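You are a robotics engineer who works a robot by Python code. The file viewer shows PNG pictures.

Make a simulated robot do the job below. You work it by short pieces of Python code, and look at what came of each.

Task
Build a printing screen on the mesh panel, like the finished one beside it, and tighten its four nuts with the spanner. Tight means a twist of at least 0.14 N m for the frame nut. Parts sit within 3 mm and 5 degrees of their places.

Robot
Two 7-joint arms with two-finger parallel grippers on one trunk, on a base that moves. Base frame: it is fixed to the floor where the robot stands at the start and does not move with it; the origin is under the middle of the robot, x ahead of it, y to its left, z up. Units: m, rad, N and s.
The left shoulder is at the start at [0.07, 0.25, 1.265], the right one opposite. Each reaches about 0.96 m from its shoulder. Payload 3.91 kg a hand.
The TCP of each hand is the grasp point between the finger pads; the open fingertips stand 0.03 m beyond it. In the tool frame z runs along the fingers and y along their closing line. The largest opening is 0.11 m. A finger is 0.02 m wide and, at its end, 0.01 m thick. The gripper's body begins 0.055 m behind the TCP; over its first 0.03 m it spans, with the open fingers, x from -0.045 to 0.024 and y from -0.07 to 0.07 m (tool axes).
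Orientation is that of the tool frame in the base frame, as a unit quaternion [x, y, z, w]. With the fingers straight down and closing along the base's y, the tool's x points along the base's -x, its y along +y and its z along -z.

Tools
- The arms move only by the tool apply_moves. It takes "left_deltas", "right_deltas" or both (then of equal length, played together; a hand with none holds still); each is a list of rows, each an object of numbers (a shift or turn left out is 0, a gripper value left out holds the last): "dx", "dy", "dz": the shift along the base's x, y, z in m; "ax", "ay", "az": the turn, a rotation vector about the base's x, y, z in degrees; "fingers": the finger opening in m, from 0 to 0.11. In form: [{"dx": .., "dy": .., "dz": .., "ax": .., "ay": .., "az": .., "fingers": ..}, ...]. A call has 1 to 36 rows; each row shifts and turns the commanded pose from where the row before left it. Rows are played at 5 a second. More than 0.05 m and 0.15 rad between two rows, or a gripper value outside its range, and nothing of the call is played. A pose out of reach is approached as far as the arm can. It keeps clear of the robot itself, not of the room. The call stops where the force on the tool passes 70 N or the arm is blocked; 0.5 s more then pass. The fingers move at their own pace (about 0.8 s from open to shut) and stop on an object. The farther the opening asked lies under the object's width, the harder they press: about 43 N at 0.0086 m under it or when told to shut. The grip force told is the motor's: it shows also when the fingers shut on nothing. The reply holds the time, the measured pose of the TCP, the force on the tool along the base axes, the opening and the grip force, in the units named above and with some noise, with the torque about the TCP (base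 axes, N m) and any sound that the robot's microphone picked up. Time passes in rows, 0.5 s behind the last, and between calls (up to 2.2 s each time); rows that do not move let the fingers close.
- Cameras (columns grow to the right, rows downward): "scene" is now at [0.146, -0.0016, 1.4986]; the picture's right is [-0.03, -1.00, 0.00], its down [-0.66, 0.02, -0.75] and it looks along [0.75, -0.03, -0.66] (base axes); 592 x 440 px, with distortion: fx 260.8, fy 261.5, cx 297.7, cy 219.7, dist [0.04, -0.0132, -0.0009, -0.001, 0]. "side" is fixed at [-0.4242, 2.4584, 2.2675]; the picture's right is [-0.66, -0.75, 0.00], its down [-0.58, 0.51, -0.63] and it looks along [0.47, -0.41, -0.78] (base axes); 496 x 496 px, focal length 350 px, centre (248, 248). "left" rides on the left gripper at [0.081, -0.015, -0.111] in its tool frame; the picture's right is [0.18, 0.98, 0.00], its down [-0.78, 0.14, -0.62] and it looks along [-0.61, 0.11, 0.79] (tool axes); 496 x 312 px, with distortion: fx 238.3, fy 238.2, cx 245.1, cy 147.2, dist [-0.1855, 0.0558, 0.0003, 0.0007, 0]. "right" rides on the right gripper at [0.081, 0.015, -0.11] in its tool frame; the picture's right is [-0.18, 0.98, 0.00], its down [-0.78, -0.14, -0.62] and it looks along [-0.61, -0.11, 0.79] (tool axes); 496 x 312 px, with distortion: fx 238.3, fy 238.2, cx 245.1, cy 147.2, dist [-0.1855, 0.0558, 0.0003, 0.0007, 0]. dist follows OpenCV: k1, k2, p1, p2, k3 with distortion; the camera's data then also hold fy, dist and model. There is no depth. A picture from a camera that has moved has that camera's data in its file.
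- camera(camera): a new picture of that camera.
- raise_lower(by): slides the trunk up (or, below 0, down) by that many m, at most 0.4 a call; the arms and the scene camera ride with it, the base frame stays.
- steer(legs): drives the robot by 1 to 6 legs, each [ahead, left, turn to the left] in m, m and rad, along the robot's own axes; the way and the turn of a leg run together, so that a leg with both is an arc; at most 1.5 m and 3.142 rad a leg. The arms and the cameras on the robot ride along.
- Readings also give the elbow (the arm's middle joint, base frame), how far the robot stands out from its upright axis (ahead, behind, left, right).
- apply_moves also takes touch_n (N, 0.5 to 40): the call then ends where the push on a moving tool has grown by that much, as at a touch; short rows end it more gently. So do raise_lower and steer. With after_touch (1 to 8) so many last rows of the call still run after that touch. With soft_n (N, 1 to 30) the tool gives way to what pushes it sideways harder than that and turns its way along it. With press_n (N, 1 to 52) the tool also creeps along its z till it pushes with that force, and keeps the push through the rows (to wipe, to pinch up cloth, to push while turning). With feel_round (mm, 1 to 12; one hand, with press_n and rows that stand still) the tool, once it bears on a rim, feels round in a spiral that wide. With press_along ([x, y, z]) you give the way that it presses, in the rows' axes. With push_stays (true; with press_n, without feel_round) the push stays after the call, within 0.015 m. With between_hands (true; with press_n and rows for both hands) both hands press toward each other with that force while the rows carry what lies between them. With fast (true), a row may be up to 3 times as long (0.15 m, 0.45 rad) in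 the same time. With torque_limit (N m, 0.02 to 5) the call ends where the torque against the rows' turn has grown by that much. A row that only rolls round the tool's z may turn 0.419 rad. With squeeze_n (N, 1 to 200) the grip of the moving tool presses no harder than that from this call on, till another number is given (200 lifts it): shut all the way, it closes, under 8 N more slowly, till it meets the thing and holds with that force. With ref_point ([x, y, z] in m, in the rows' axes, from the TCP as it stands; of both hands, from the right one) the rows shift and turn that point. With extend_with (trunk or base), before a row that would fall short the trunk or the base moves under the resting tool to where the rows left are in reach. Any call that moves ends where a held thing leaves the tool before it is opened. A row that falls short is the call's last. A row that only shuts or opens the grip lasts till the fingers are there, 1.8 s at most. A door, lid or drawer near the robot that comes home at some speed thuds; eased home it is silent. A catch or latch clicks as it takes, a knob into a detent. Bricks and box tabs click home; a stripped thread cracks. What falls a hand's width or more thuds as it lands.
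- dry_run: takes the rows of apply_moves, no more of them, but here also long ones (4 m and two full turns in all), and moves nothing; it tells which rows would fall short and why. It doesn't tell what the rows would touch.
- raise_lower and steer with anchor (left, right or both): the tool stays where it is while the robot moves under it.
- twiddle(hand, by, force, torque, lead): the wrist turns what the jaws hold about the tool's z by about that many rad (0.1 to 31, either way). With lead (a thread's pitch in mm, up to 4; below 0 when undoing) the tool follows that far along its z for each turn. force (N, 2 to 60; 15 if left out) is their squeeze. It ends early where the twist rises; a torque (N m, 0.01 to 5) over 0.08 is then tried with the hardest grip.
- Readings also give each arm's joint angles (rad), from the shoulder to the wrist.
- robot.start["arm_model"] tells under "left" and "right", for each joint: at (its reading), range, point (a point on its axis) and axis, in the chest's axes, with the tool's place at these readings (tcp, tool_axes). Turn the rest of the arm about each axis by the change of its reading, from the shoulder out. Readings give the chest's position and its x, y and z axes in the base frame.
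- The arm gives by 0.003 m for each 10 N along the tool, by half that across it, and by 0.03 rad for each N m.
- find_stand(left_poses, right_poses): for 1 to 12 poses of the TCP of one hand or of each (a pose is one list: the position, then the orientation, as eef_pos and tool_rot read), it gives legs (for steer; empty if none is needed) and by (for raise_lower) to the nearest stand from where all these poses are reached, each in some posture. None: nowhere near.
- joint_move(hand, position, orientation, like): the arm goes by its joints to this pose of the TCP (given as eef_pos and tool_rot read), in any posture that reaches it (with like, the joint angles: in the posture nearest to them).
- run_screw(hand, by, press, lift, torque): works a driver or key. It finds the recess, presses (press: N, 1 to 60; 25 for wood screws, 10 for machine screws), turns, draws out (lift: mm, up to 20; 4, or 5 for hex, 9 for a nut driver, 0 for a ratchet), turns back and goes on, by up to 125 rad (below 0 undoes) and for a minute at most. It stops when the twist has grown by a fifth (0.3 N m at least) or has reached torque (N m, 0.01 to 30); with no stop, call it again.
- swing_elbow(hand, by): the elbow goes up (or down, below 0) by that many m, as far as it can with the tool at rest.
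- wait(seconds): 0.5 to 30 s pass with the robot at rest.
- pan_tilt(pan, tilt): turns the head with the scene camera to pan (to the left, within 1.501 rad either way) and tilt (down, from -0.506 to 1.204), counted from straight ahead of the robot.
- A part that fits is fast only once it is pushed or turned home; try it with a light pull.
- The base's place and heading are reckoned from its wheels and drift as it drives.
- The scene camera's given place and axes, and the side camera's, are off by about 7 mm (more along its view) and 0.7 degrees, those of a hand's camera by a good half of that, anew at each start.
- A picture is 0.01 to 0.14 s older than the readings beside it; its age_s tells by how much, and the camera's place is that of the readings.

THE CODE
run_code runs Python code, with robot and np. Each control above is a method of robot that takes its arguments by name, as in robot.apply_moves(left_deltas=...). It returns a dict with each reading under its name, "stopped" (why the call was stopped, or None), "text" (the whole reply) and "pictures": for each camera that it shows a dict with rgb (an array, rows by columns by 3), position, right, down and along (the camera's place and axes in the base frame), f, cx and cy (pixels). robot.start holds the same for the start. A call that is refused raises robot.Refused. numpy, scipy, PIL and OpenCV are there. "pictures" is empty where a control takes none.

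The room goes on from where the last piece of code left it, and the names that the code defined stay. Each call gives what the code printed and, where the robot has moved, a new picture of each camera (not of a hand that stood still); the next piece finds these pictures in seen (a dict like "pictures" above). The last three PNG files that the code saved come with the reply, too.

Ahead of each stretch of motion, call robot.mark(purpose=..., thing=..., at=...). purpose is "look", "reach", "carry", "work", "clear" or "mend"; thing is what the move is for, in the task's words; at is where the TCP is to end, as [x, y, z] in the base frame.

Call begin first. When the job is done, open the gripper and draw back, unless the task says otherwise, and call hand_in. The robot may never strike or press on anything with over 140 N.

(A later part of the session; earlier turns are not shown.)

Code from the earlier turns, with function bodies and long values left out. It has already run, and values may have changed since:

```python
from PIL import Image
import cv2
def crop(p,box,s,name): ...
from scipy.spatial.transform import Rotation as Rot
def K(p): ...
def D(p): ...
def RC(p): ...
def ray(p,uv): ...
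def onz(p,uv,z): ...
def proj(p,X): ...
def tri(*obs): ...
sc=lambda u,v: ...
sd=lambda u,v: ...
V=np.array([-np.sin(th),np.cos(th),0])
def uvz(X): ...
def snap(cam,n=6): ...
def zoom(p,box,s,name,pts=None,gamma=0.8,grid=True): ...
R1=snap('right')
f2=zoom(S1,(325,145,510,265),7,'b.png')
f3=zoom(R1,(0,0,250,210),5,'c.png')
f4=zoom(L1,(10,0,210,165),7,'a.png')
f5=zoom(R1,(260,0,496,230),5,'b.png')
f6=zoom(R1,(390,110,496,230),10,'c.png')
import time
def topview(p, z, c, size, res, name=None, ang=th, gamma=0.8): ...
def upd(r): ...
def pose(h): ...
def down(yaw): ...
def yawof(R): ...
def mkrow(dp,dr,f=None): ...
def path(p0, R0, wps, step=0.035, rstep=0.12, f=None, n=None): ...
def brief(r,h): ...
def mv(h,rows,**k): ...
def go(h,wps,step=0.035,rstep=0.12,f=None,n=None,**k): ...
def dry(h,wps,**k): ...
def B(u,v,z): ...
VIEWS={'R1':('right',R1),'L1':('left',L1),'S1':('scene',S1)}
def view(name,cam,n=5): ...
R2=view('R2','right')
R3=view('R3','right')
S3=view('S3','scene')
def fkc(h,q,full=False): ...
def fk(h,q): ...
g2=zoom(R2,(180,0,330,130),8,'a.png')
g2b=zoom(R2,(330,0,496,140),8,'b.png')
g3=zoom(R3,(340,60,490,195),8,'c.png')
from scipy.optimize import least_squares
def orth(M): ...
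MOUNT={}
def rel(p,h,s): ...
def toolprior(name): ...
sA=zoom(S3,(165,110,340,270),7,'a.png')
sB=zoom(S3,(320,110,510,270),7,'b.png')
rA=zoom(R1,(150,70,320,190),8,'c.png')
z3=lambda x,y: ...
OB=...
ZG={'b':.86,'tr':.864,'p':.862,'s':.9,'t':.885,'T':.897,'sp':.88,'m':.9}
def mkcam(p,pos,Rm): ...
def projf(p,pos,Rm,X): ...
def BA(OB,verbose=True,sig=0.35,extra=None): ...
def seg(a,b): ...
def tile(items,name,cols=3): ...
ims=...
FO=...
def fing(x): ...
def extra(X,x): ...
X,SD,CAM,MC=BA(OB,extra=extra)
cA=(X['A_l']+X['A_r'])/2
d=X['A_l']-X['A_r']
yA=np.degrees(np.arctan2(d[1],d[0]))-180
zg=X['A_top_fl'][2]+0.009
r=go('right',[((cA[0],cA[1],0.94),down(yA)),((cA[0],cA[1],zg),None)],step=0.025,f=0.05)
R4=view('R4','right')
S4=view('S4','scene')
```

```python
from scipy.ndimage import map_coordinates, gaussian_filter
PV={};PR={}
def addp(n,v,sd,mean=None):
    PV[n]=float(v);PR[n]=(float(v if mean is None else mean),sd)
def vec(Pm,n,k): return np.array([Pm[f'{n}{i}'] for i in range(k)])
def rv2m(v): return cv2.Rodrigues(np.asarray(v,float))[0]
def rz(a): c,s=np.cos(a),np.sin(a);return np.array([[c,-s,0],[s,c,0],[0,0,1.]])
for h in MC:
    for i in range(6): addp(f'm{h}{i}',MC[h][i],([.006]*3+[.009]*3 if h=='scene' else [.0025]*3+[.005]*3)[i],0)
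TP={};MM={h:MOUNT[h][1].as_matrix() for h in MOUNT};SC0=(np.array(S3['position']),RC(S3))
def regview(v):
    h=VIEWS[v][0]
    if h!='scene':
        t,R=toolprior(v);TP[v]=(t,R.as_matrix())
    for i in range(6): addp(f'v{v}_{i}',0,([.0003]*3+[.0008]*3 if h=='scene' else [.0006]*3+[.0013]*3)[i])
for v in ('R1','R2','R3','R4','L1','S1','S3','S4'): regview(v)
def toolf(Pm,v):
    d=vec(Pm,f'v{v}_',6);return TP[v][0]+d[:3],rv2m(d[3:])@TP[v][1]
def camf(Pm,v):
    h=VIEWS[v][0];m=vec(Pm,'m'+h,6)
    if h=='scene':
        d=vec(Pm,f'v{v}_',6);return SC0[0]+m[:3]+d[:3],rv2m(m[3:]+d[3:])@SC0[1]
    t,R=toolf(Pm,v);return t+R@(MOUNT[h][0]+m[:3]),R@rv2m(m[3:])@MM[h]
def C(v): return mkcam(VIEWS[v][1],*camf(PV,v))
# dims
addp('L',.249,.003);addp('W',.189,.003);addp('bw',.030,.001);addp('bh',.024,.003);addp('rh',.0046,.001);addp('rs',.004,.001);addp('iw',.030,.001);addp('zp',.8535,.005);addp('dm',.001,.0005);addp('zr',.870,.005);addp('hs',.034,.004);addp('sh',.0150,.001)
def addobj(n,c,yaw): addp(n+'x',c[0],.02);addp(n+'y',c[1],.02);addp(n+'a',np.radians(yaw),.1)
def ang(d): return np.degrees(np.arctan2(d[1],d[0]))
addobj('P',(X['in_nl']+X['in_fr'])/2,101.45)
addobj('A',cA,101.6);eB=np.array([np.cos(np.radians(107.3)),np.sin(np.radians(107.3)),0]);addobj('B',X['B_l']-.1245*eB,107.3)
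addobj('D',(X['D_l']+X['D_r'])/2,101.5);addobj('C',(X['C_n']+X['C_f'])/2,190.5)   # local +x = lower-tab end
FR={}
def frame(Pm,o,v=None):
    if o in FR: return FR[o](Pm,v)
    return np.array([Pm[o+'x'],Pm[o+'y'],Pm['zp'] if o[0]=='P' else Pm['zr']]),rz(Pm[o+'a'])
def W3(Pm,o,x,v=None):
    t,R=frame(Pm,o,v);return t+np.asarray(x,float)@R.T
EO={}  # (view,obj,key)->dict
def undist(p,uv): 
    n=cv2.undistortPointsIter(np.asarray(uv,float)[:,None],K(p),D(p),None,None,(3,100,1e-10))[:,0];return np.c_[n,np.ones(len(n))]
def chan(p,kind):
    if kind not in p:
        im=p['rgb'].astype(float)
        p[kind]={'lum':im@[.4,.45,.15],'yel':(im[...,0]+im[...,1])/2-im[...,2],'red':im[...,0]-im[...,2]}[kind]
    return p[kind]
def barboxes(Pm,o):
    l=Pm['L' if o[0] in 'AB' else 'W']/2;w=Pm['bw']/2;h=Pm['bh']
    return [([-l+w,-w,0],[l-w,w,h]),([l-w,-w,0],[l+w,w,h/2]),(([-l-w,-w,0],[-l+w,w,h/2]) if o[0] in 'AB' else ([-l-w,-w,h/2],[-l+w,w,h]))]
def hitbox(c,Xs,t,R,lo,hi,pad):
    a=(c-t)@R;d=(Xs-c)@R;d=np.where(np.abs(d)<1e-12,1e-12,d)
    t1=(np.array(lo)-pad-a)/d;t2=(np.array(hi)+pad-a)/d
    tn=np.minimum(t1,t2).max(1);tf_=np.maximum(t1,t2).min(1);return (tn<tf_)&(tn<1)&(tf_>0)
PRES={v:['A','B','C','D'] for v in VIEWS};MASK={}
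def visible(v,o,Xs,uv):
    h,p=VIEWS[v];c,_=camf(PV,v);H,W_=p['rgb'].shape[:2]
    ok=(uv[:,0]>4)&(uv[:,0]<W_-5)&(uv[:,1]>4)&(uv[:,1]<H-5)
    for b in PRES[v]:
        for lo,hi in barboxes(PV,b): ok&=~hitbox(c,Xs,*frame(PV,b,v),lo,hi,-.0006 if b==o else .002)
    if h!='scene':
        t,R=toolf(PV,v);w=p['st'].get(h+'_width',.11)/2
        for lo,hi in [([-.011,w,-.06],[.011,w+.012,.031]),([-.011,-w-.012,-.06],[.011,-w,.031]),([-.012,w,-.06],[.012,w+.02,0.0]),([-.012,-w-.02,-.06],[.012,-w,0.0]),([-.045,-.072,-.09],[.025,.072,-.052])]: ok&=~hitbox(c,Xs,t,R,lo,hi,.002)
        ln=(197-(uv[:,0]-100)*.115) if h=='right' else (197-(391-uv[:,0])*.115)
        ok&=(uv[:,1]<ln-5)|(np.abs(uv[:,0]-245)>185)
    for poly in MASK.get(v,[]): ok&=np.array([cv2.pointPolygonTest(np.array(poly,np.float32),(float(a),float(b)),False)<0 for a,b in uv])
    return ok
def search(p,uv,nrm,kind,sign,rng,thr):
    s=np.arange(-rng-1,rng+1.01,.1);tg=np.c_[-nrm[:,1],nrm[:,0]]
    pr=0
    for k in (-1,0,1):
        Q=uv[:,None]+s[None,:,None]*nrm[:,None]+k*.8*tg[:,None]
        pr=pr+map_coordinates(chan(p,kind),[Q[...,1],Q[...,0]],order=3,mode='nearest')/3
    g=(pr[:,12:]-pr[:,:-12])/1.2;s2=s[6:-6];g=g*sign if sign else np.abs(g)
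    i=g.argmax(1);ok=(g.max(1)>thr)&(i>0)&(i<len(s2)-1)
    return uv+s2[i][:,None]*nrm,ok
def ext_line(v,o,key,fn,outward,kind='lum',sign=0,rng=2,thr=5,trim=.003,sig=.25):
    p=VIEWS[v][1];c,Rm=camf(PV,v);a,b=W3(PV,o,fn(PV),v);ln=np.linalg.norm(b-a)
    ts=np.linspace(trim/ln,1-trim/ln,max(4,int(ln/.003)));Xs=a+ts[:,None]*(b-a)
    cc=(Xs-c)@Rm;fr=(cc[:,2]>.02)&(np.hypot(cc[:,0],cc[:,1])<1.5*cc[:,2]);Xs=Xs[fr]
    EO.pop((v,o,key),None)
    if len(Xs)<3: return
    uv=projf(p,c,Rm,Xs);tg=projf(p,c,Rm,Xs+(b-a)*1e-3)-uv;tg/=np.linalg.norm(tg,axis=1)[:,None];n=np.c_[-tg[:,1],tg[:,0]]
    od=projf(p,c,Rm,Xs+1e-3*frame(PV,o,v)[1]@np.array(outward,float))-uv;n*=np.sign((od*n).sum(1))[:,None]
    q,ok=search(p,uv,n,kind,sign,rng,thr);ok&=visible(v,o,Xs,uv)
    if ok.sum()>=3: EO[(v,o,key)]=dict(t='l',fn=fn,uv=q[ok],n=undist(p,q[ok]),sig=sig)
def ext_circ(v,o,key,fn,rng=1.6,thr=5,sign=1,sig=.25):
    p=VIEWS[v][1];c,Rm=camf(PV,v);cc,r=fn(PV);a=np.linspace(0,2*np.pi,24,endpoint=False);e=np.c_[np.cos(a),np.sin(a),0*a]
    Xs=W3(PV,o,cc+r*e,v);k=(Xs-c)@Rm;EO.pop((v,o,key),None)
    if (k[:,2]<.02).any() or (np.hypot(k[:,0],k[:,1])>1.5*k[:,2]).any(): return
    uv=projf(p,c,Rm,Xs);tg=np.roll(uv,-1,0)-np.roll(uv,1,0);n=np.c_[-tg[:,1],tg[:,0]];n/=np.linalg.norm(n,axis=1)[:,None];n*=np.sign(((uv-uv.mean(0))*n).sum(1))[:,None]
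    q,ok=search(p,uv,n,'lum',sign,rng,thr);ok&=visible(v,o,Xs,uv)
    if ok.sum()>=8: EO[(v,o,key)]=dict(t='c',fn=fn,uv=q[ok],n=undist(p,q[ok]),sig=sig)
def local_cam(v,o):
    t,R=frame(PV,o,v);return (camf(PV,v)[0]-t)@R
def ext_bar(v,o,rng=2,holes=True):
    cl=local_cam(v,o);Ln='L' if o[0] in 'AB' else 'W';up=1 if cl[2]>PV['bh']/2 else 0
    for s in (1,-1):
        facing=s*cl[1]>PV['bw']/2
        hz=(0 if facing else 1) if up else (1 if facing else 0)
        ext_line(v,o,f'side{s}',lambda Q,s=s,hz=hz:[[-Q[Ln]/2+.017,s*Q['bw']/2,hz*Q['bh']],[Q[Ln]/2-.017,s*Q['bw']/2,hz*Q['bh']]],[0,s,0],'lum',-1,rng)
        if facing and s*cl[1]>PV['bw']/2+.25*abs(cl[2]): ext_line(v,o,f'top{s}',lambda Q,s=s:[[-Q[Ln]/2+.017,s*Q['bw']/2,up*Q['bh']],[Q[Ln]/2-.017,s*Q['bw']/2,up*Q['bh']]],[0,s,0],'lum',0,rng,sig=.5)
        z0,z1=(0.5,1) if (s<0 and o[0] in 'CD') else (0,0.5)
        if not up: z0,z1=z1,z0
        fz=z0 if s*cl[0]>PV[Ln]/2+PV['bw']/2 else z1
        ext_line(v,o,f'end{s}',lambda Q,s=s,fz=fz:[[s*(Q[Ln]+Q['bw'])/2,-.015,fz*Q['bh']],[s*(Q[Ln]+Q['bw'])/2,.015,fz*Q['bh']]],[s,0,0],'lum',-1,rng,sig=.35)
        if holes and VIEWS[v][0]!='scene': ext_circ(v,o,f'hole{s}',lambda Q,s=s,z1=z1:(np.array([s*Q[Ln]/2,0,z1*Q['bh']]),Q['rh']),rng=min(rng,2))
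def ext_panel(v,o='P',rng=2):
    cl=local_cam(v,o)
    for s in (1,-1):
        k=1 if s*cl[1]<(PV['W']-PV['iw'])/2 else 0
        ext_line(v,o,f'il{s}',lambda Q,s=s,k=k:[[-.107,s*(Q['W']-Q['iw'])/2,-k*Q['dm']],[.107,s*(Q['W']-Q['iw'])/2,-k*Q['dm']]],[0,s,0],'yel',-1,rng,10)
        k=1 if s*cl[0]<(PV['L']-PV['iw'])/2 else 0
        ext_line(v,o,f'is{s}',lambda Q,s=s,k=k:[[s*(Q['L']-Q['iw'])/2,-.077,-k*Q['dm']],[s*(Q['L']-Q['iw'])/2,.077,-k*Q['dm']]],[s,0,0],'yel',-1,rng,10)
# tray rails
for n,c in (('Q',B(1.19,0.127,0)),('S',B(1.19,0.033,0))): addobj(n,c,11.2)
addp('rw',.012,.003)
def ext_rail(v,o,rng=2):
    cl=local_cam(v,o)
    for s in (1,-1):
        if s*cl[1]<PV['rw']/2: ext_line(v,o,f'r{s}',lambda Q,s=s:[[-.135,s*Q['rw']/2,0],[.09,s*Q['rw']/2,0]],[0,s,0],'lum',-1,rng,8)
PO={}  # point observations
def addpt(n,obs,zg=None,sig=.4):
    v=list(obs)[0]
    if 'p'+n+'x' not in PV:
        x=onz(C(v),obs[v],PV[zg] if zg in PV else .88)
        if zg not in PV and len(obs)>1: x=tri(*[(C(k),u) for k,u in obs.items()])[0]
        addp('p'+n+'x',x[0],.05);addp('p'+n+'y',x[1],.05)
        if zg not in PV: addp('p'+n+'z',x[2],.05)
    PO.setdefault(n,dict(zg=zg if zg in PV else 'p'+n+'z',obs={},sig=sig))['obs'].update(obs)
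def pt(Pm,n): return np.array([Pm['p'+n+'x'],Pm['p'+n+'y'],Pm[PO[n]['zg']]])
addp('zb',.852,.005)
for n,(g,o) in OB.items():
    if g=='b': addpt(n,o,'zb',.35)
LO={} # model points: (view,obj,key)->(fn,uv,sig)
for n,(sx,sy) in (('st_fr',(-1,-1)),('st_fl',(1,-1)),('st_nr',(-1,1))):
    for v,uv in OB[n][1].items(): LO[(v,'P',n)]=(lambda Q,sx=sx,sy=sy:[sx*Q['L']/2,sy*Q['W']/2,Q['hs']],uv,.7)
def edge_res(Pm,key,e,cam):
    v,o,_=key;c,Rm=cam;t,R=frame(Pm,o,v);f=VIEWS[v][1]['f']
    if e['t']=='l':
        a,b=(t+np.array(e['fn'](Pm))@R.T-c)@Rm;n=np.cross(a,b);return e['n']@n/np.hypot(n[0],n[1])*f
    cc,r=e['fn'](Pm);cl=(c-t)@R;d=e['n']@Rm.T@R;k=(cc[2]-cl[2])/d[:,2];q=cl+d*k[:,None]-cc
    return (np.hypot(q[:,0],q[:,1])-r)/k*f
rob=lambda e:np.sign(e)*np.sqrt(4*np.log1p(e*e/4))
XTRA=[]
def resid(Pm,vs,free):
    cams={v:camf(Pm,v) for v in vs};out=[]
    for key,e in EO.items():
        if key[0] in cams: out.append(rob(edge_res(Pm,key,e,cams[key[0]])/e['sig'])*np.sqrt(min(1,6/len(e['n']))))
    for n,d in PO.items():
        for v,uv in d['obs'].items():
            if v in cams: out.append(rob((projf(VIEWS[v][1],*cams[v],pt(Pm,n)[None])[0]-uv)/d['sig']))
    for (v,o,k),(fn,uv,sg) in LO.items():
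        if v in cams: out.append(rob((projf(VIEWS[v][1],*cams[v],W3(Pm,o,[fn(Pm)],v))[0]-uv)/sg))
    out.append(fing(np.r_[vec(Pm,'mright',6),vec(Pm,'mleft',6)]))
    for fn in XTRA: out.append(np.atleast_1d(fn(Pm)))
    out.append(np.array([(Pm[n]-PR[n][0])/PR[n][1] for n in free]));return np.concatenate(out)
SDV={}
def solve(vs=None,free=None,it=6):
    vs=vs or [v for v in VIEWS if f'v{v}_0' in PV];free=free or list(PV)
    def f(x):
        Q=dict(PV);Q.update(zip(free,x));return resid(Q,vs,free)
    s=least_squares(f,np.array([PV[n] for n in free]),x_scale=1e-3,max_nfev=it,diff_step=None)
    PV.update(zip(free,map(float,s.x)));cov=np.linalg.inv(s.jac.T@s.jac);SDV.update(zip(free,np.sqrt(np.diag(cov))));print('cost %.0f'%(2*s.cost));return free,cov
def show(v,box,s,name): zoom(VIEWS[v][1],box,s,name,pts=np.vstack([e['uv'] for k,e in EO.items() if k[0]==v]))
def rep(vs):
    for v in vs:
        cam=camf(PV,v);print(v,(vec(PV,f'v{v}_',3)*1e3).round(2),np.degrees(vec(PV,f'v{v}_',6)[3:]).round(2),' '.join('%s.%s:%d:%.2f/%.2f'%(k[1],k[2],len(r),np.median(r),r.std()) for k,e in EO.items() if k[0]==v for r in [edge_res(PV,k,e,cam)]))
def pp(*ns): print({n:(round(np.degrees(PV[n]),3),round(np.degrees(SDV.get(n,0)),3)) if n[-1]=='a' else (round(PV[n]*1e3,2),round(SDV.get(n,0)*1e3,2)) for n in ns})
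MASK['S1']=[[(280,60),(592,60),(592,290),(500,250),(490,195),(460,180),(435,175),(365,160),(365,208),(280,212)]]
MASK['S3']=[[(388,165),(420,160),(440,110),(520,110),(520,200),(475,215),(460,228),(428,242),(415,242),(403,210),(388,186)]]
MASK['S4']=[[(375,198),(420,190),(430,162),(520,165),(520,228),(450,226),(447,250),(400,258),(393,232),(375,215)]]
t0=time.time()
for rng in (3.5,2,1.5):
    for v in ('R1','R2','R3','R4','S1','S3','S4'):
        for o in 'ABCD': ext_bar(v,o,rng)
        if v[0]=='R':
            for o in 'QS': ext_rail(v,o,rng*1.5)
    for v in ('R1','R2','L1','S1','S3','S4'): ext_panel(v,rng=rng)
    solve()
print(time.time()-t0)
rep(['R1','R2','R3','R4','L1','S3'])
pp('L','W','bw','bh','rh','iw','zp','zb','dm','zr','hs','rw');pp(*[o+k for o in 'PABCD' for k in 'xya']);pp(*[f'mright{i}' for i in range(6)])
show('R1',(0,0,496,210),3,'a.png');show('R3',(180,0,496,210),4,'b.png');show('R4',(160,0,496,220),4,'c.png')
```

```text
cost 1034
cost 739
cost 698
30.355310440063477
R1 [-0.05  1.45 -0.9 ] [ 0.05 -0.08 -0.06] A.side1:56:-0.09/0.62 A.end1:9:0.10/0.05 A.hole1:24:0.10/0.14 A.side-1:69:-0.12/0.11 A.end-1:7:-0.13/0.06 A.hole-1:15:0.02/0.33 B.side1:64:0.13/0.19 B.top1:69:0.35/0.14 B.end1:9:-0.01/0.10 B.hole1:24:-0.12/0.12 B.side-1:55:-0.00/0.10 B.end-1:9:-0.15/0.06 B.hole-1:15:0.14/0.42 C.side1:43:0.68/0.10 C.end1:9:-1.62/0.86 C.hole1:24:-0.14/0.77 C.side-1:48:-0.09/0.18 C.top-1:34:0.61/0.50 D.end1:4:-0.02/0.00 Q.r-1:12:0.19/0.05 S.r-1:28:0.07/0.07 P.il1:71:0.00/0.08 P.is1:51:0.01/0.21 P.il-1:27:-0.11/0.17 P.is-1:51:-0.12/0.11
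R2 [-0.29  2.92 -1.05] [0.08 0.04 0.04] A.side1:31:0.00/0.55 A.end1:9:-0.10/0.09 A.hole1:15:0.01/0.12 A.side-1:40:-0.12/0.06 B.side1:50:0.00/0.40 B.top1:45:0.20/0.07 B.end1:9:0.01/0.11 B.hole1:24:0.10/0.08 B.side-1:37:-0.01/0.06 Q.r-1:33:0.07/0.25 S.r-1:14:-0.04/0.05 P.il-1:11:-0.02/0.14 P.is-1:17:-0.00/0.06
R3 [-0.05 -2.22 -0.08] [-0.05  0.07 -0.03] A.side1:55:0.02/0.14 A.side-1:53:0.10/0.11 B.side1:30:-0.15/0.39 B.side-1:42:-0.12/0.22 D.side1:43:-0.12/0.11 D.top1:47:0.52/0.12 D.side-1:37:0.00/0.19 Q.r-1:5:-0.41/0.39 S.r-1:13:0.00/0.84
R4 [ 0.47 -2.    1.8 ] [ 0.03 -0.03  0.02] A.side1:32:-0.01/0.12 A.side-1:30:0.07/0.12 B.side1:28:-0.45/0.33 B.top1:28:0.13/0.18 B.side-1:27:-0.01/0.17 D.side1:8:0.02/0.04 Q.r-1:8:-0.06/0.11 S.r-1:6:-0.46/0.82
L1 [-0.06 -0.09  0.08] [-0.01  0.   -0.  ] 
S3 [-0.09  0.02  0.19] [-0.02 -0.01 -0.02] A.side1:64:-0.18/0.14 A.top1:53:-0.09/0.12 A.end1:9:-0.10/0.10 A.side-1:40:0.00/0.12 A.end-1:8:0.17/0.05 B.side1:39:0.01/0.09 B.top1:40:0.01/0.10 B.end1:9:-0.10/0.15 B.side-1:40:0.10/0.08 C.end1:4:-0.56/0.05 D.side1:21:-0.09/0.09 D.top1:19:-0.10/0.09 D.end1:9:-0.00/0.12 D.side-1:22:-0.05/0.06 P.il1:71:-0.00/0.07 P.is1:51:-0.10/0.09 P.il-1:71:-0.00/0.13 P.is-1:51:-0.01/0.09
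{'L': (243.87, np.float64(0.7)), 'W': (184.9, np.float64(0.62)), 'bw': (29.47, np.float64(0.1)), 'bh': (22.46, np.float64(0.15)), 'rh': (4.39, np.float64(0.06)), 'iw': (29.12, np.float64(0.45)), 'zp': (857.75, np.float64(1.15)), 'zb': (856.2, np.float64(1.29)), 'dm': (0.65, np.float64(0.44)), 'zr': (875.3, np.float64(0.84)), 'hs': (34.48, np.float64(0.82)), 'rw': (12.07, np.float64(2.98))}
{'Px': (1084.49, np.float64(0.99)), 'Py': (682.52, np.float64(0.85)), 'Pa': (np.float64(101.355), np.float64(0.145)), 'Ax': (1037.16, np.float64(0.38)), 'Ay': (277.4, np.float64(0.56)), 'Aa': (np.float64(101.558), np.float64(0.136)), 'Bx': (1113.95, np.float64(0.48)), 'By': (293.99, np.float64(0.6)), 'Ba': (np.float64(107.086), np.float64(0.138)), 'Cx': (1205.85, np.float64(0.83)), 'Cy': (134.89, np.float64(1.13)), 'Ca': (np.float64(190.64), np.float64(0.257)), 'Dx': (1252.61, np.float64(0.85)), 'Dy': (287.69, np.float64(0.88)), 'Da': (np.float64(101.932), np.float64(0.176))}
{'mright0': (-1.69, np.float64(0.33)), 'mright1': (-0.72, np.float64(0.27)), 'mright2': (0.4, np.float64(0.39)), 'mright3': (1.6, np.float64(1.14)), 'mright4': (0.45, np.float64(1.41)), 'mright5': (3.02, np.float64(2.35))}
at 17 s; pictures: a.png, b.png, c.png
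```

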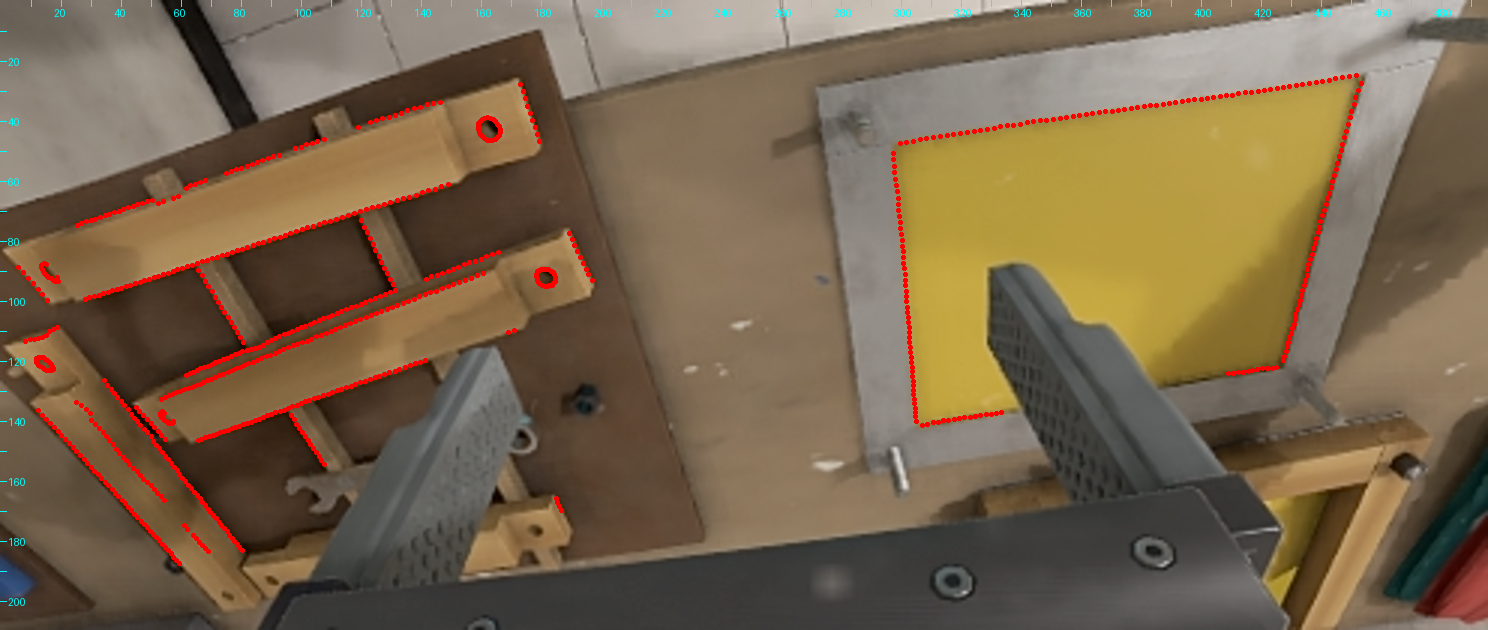

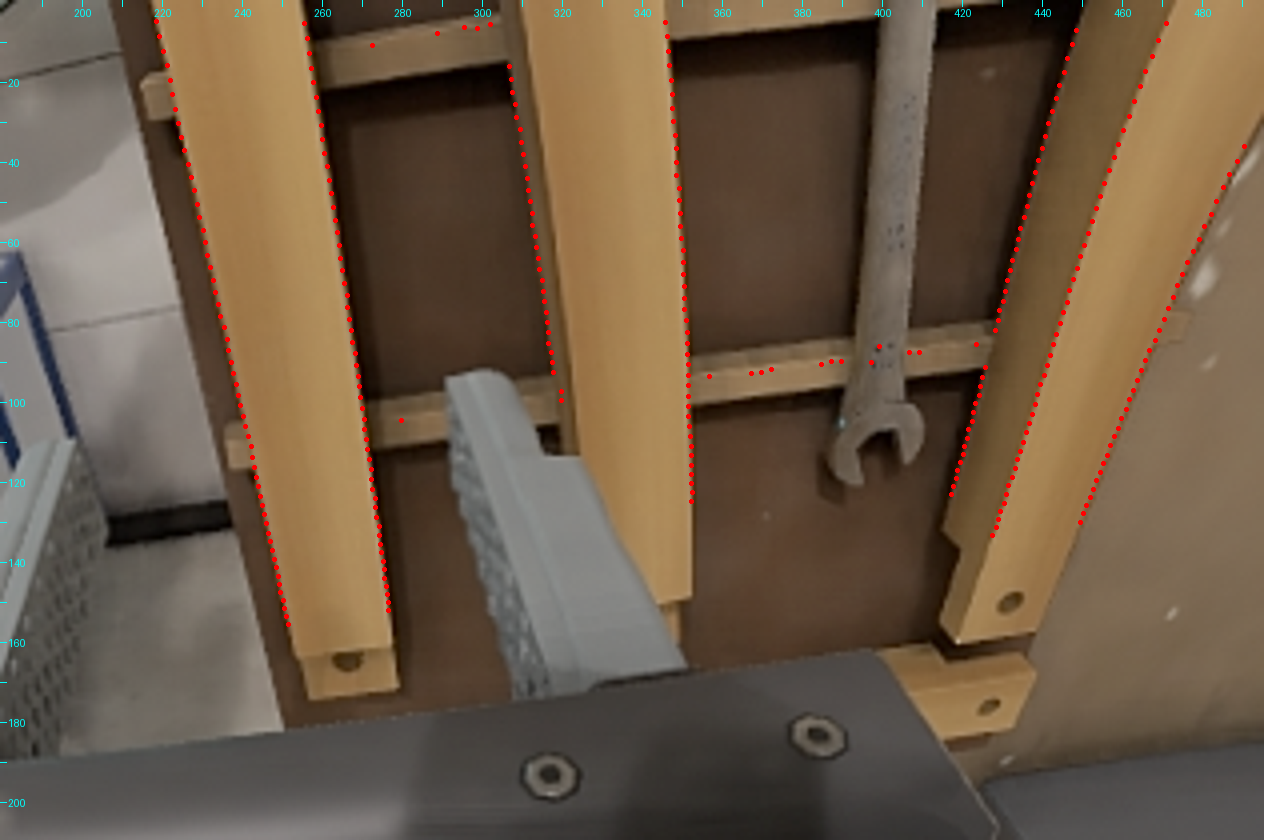

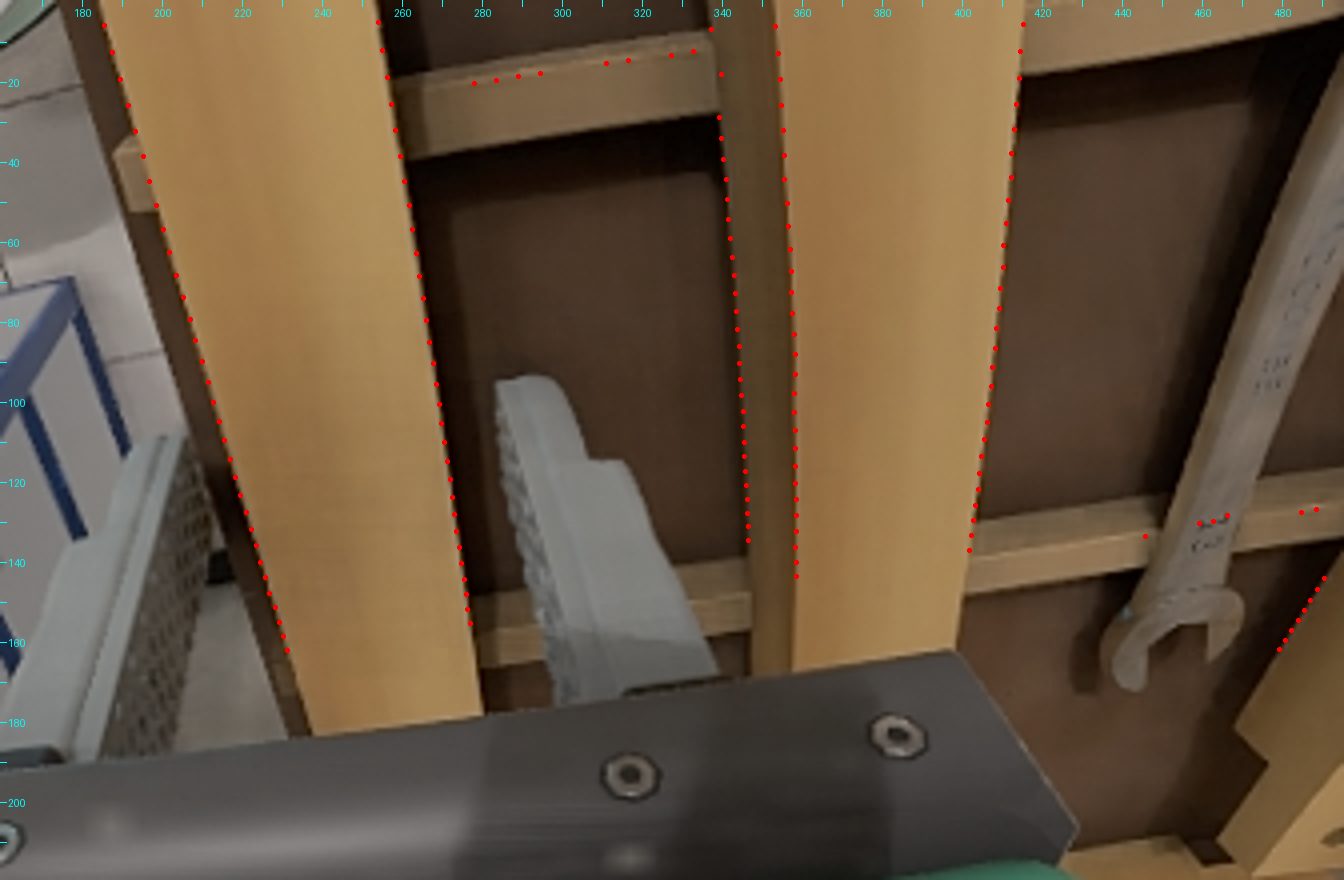

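```python
def visible(v,o,Xs,uv):
    h,p=VIEWS[v];c,_=camf(PV,v);H,W_=p['rgb'].shape[:2]
    ok=(uv[:,0]>4)&(uv[:,0]<W_-5)&(uv[:,1]>4)&(uv[:,1]<H-5)
    for b in PRES[v]:
        for lo,hi in barboxes(PV,b): ok&=~hitbox(c,Xs,*frame(PV,b,v),lo,hi,-.0006 if b==o else .002)
    if h!='scene':
        t,R=toolf(PV,v);w=p['st'].get(h+'_width',.11)/2
        for lo,hi in [([-.010,w+.002,-.06],[.010,w+.011,.030]),([-.010,-w-.011,-.06],[.010,-w-.002,.030]),([-.011,w+.002,-.06],[.011,w+.017,0.0]),([-.011,-w-.017,-.06],[.011,-w-.002,0.0])]: ok&=~hitbox(c,Xs,t,R,lo,hi,.002)
        poly=[(0,312),(72,240),(82,210),(94,194),(400,157),(418,154),(432,175),(432,205),(470,255),(496,290),(496,312)]
        if h=='left': poly=[(0,312),(0,285),(50,215),(42,195),(70,152),(90,160),(392,195),(403,205),(414,250),(445,312)]
        ok&=np.array([cv2.pointPolygonTest(np.array(poly,np.float32),(float(a),float(b)),False)<0 for a,b in uv])
    for poly in MASK.get(v,[]): ok&=np.array([cv2.pointPolygonTest(np.array(poly,np.float32),(float(a),float(b)),False)<0 for a,b in uv])
    return ok
def frame(Pm,o,v=None):
    if o in FR: return FR[o](Pm,v)
    return np.array([Pm[o+'x'],Pm[o+'y'],Pm['zp'] if o[0]=='P' else Pm['zr']+Pm.get(o+'z',0)]),rz(Pm[o+'a'])
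addp('Cz',0,.004)
for n in PV:
    if not n.startswith('m'): PV[n]=PR[n][0]
for h in MC:
    for i in range(6): PV[f'm{h}{i}']=MC[h][i]
PV['zr']=.871;PV['bh']=.023
for o,uv in (('Q',(290,16)),('S',(370,98.5))):
    q=onz(C('R3'),uv,.871)+0.006*V;addobj(o,B(1.19,q@V,0),11.3);print(o,uvz(q))
EO.clear()
for rng in (3,2,1.5):
    for v in ('R1','R2','R3','R4','S1','S3','S4'):
        for o in 'ABCD': ext_bar(v,o,rng)
        if v[0]=='R':
            for o in 'QS': ext_rail(v,o,rng)
    for v in ('R1','R2','L1','S1','S3','S4'): ext_panel(v,rng=rng)
    solve()
def pp(*ns): print({n:(round(float(np.degrees(PV[n])),3),round(float(np.degrees(SDV.get(n,0))),3)) if n[-1]=='a' else (round(PV[n]*1e3,2),round(float(SDV.get(n,0))*1e3,2)) for n in ns})
rep(['R1','R2','R3','R4','L1','S3'])
pp('L','W','bw','bh','rh','iw','zp','zb','dm','zr','hs','Cz');pp(*[o+k for o in 'PABCD' for k in 'xya']);pp(*[f'mright{i}' for i in range(6)])
show('R1',(0,0,496,210),3,'a.png');show('R3',(180,0,496,210),4,'b.png');show('R4',(160,0,496,220),4,'c.png')
```

```text
Q [1.1164 0.1201 0.871 ]
S [1.2034 0.0202 0.871 ]
cost 780
cost 541
cost 400
R1 [ 0.04 -0.42  0.26] [ 0.07 -0.05 -0.07] A.side1:55:0.03/0.13 A.end1:9:-0.01/0.05 A.hole1:24:0.01/0.12 A.side-1:71:0.01/0.10 A.end-1:7:0.01/0.07 A.hole-1:15:-0.20/0.38 B.side1:65:0.00/0.19 B.top1:71:0.12/0.12 B.end1:9:-0.11/0.10 B.hole1:24:-0.10/0.08 B.side-1:60:-0.11/0.09 B.end-1:9:-0.12/0.06 B.hole-1:15:0.02/0.33 C.side1:51:-0.14/0.07 C.end1:10:-1.38/0.81 C.hole1:24:-0.06/0.56 C.side-1:51:-0.19/0.31 C.top-1:42:0.44/0.43 C.end-1:10:0.26/0.11 C.hole-1:24:-0.12/0.16 D.end1:10:0.11/0.05 D.hole1:24:-0.10/0.17 D.end-1:9:0.13/0.09 D.hole-1:12:0.00/0.13 Q.r-1:14:-0.01/0.07 S.r-1:30:-0.00/0.10 P.il1:71:0.00/0.08 P.is1:51:0.14/0.19 P.il-1:33:-0.10/0.17 P.is-1:51:-0.09/0.09
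R2 [0.09 0.   0.07] [0.02 0.01 0.02] A.side1:34:0.01/0.64 A.end1:9:-0.10/0.08 A.hole1:15:0.02/0.12 A.side-1:47:-0.01/0.06 B.side1:63:-0.01/0.34 B.top1:57:0.01/0.09 B.end1:9:0.11/0.09 B.hole1:24:0.12/0.10 B.side-1:50:-0.01/0.08 D.side1:5:-0.01/0.05 Q.r-1:38:-0.01/0.18 S.r-1:16:-0.00/0.06 P.il-1:11:-0.01/0.11 P.is-1:16:-0.01/0.06
R3 [-0.3  -0.17 -0.33] [ 0.04  0.06 -0.01] A.side1:59:-0.09/0.12 A.side-1:57:0.09/0.12 A.hole-1:24:0.01/0.47 B.side1:35:0.02/0.50 B.side-1:51:0.01/0.16 C.end-1:10:-0.06/0.06 D.side1:46:0.09/0.11 D.top1:50:0.17/0.11 D.side-1:40:-0.28/0.15 D.end-1:9:-0.19/0.12 D.hole-1:24:0.12/0.17 Q.r-1:28:-0.02/0.14 S.r-1:31:0.09/0.12
R4 [ 0.21  0.6  -0.13] [0.   0.03 0.03] A.side1:36:-0.03/0.11 A.side-1:35:0.02/0.10 B.side1:34:-0.05/0.62 B.top1:33:0.17/0.18 B.side-1:33:-0.10/0.17 C.side-1:7:0.08/0.11 C.top-1:6:0.67/0.15 C.end-1:6:-0.04/0.00 C.hole-1:24:0.05/0.17 D.side1:15:0.01/0.07 D.end-1:6:-0.30/0.13 Q.r-1:26:-0.01/0.10 S.r-1:24:-0.12/0.18
L1 [-0.02  0.05  0.05] [0.   0.   0.01] 
S3 [ 0.02 -0.05  0.08] [-0.01  0.   -0.01] A.side1:65:-0.10/0.12 A.top1:55:-0.09/0.12 A.end1:9:-0.08/0.09 A.side-1:41:-0.00/0.12 A.end-1:8:0.08/0.05 B.side1:40:-0.10/0.10 B.top1:41:-0.19/0.08 B.end1:9:-0.09/0.15 B.side-1:41:-0.00/0.09 C.end1:7:-1.22/0.12 D.side1:22:-0.00/0.10 D.top1:19:-0.09/0.09 D.end1:10:0.09/0.14 D.side-1:22:-0.05/0.06 P.il1:71:0.00/0.07 P.is1:51:-0.10/0.11 P.il-1:71:-0.00/0.14 P.is-1:51:0.01/0.07
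{'L': (248.63, 0.71), 'W': (188.85, 0.57), 'bw': (29.83, 0.1), 'bh': (23.46, 0.11), 'rh': (4.42, 0.04), 'iw': (30.58, 0.41), 'zp': (854.63, 1.13), 'zb': (853.11, 1.27), 'dm': (0.95, 0.42), 'zr': (871.32, 0.83), 'hs': (34.24, 0.86), 'Cz': (-11.9, 0.28)}
{'Px': (1085.75, 0.98), 'Py': (683.4, 0.85), 'Pa': (101.416, 0.145), 'Ax': (1038.47, 0.39), 'Ay': (271.34, 0.57), 'Aa': (101.636, 0.136), 'Bx': (1116.93, 0.49), 'By': (288.4, 0.61), 'Ba': (107.249, 0.138), 'Cx': (1217.35, 0.89), 'Cy': (111.9, 1.2), 'Ca': (191.148, 0.183), 'Dx': (1257.37, 0.83), 'Dy': (281.52, 0.85), 'Da': (101.959, 0.151)}
{'mright0': (-1.1, 0.31), 'mright1': (-0.83, 0.26), 'mright2': (0.0, 0.38), 'mright3': (2.31, 0.99), 'mright4': (0.47, 1.14), 'mright5': (1.09, 2.35)}
at 17 s; pictures: a.png, b.png, c.png
```

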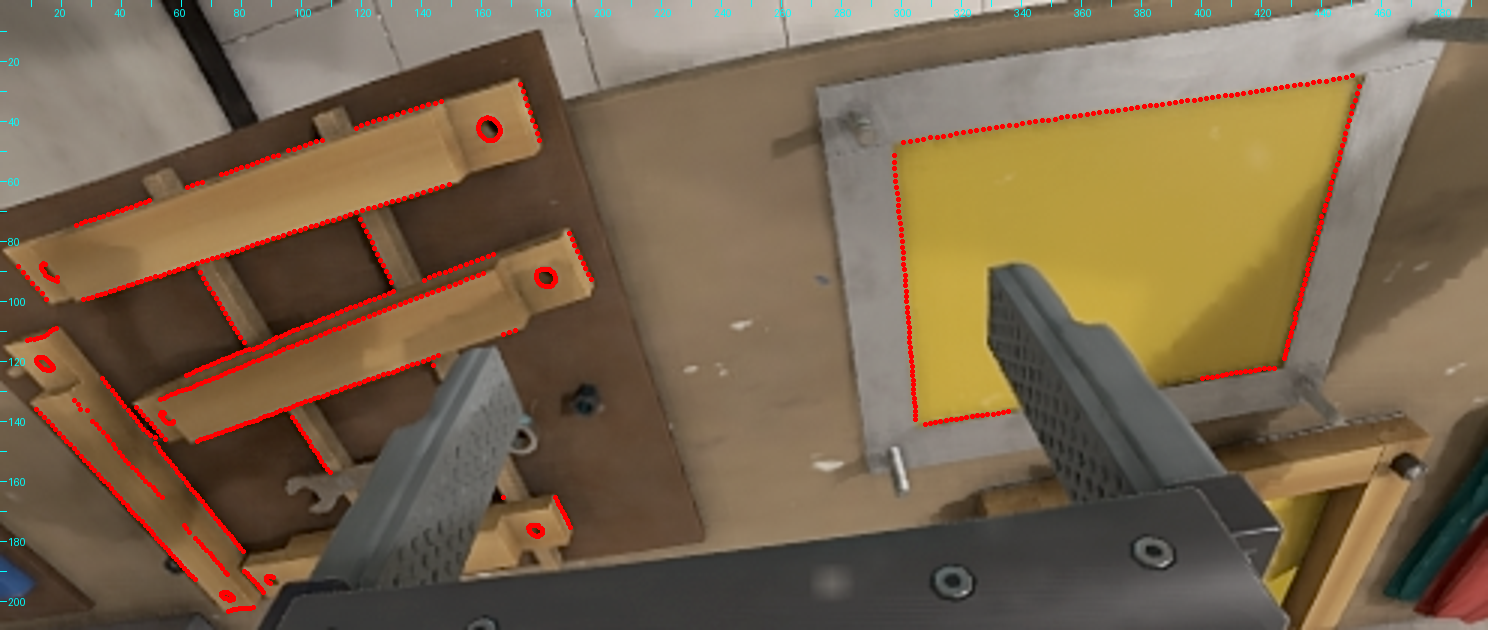

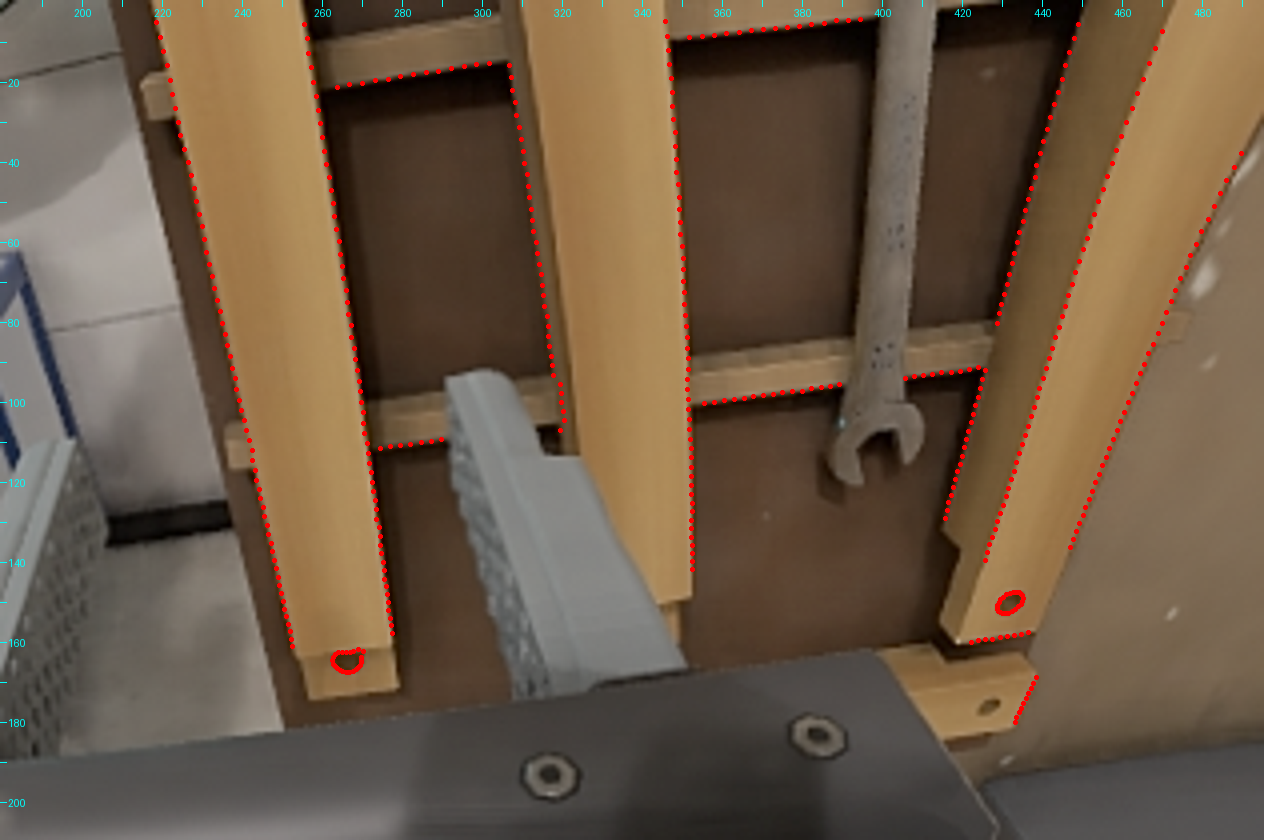

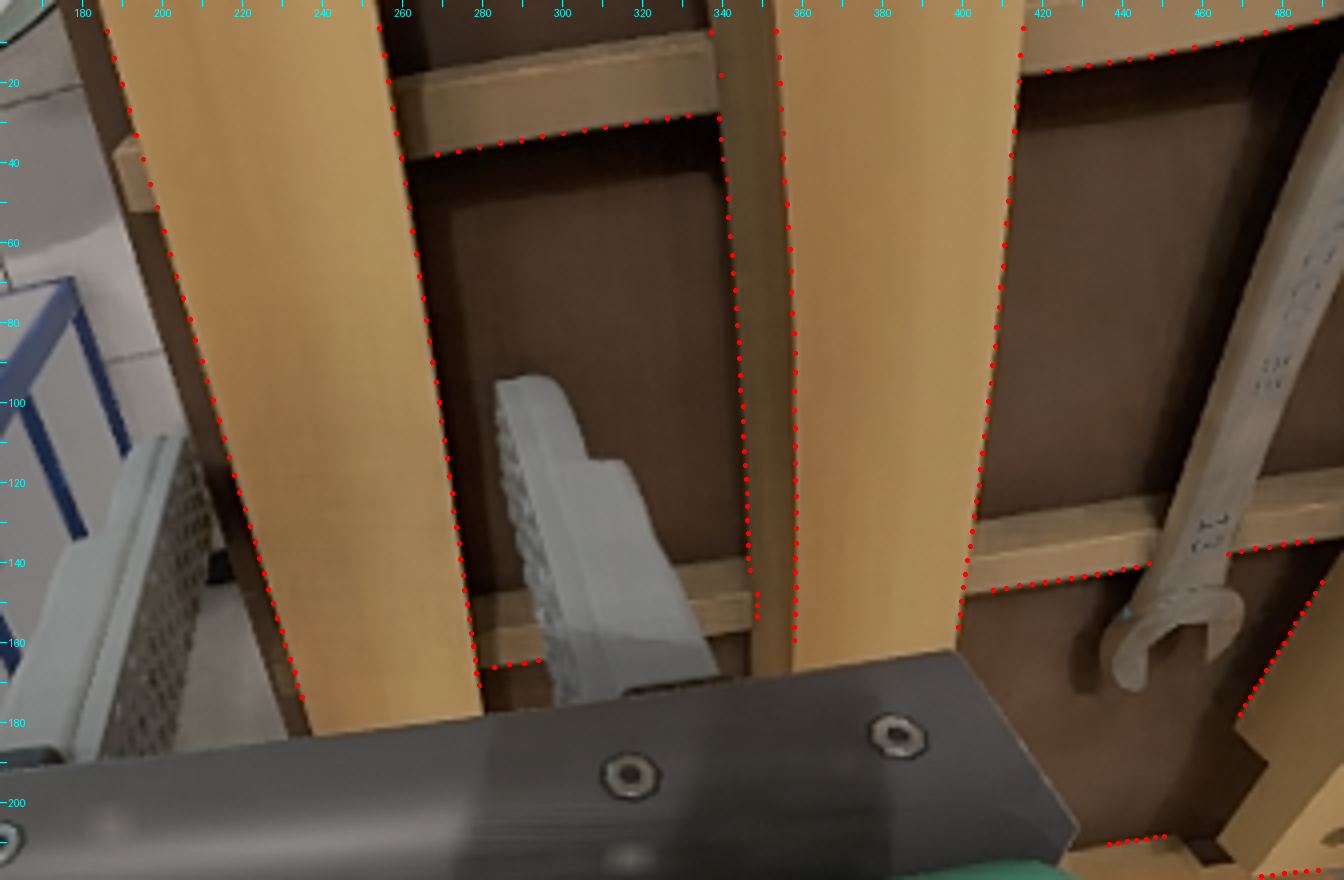

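```python
t,R=toolf(PV,'R4');tb,Rb=frame(PV,'A');print('bar in tool',(tb-t)@R*1e3,np.degrees(Rot.from_matrix(R.T@Rb@np.diag([1,-1,-1])).as_rotvec()))
robot.mark(purpose="reach",thing="near long frame bar",at=list(t))
r=mv('right',[{'fingers':0.0}])
R5=view('R5','right');S5=view('S5','scene');regview('R5');regview('S5');PRES['R5']=PRES['S5']=list('ABCD')
zoom(R5,(160,0,496,220),4,'a.png');zoom(S5,(320,130,510,270),7,'b.png')
```

```text
bar in tool [ 2.2003  1.188  29.4103] [ 0.124   0.1055 -0.3672]
right t 17.5 pos [1.0376 0.2695 0.8998] yaw -78.88 z [-0.0013 -0.0015 -1.    ] F [0.2, -0.4, -0.9] T [-0.02, 0.01, -0.01] w 0.0289 g 42.8 j [0.92, 1.215, -1.405, 2.272, -2.039, 1.379, -0.506] elb [0.9074, -0.0704, 1.1709] STOP None
["right joints allow a turn about the tool's z of: [3.491, -2.443]"]
at 18 s; pictures: scene, right, side, a.png, b.png
```

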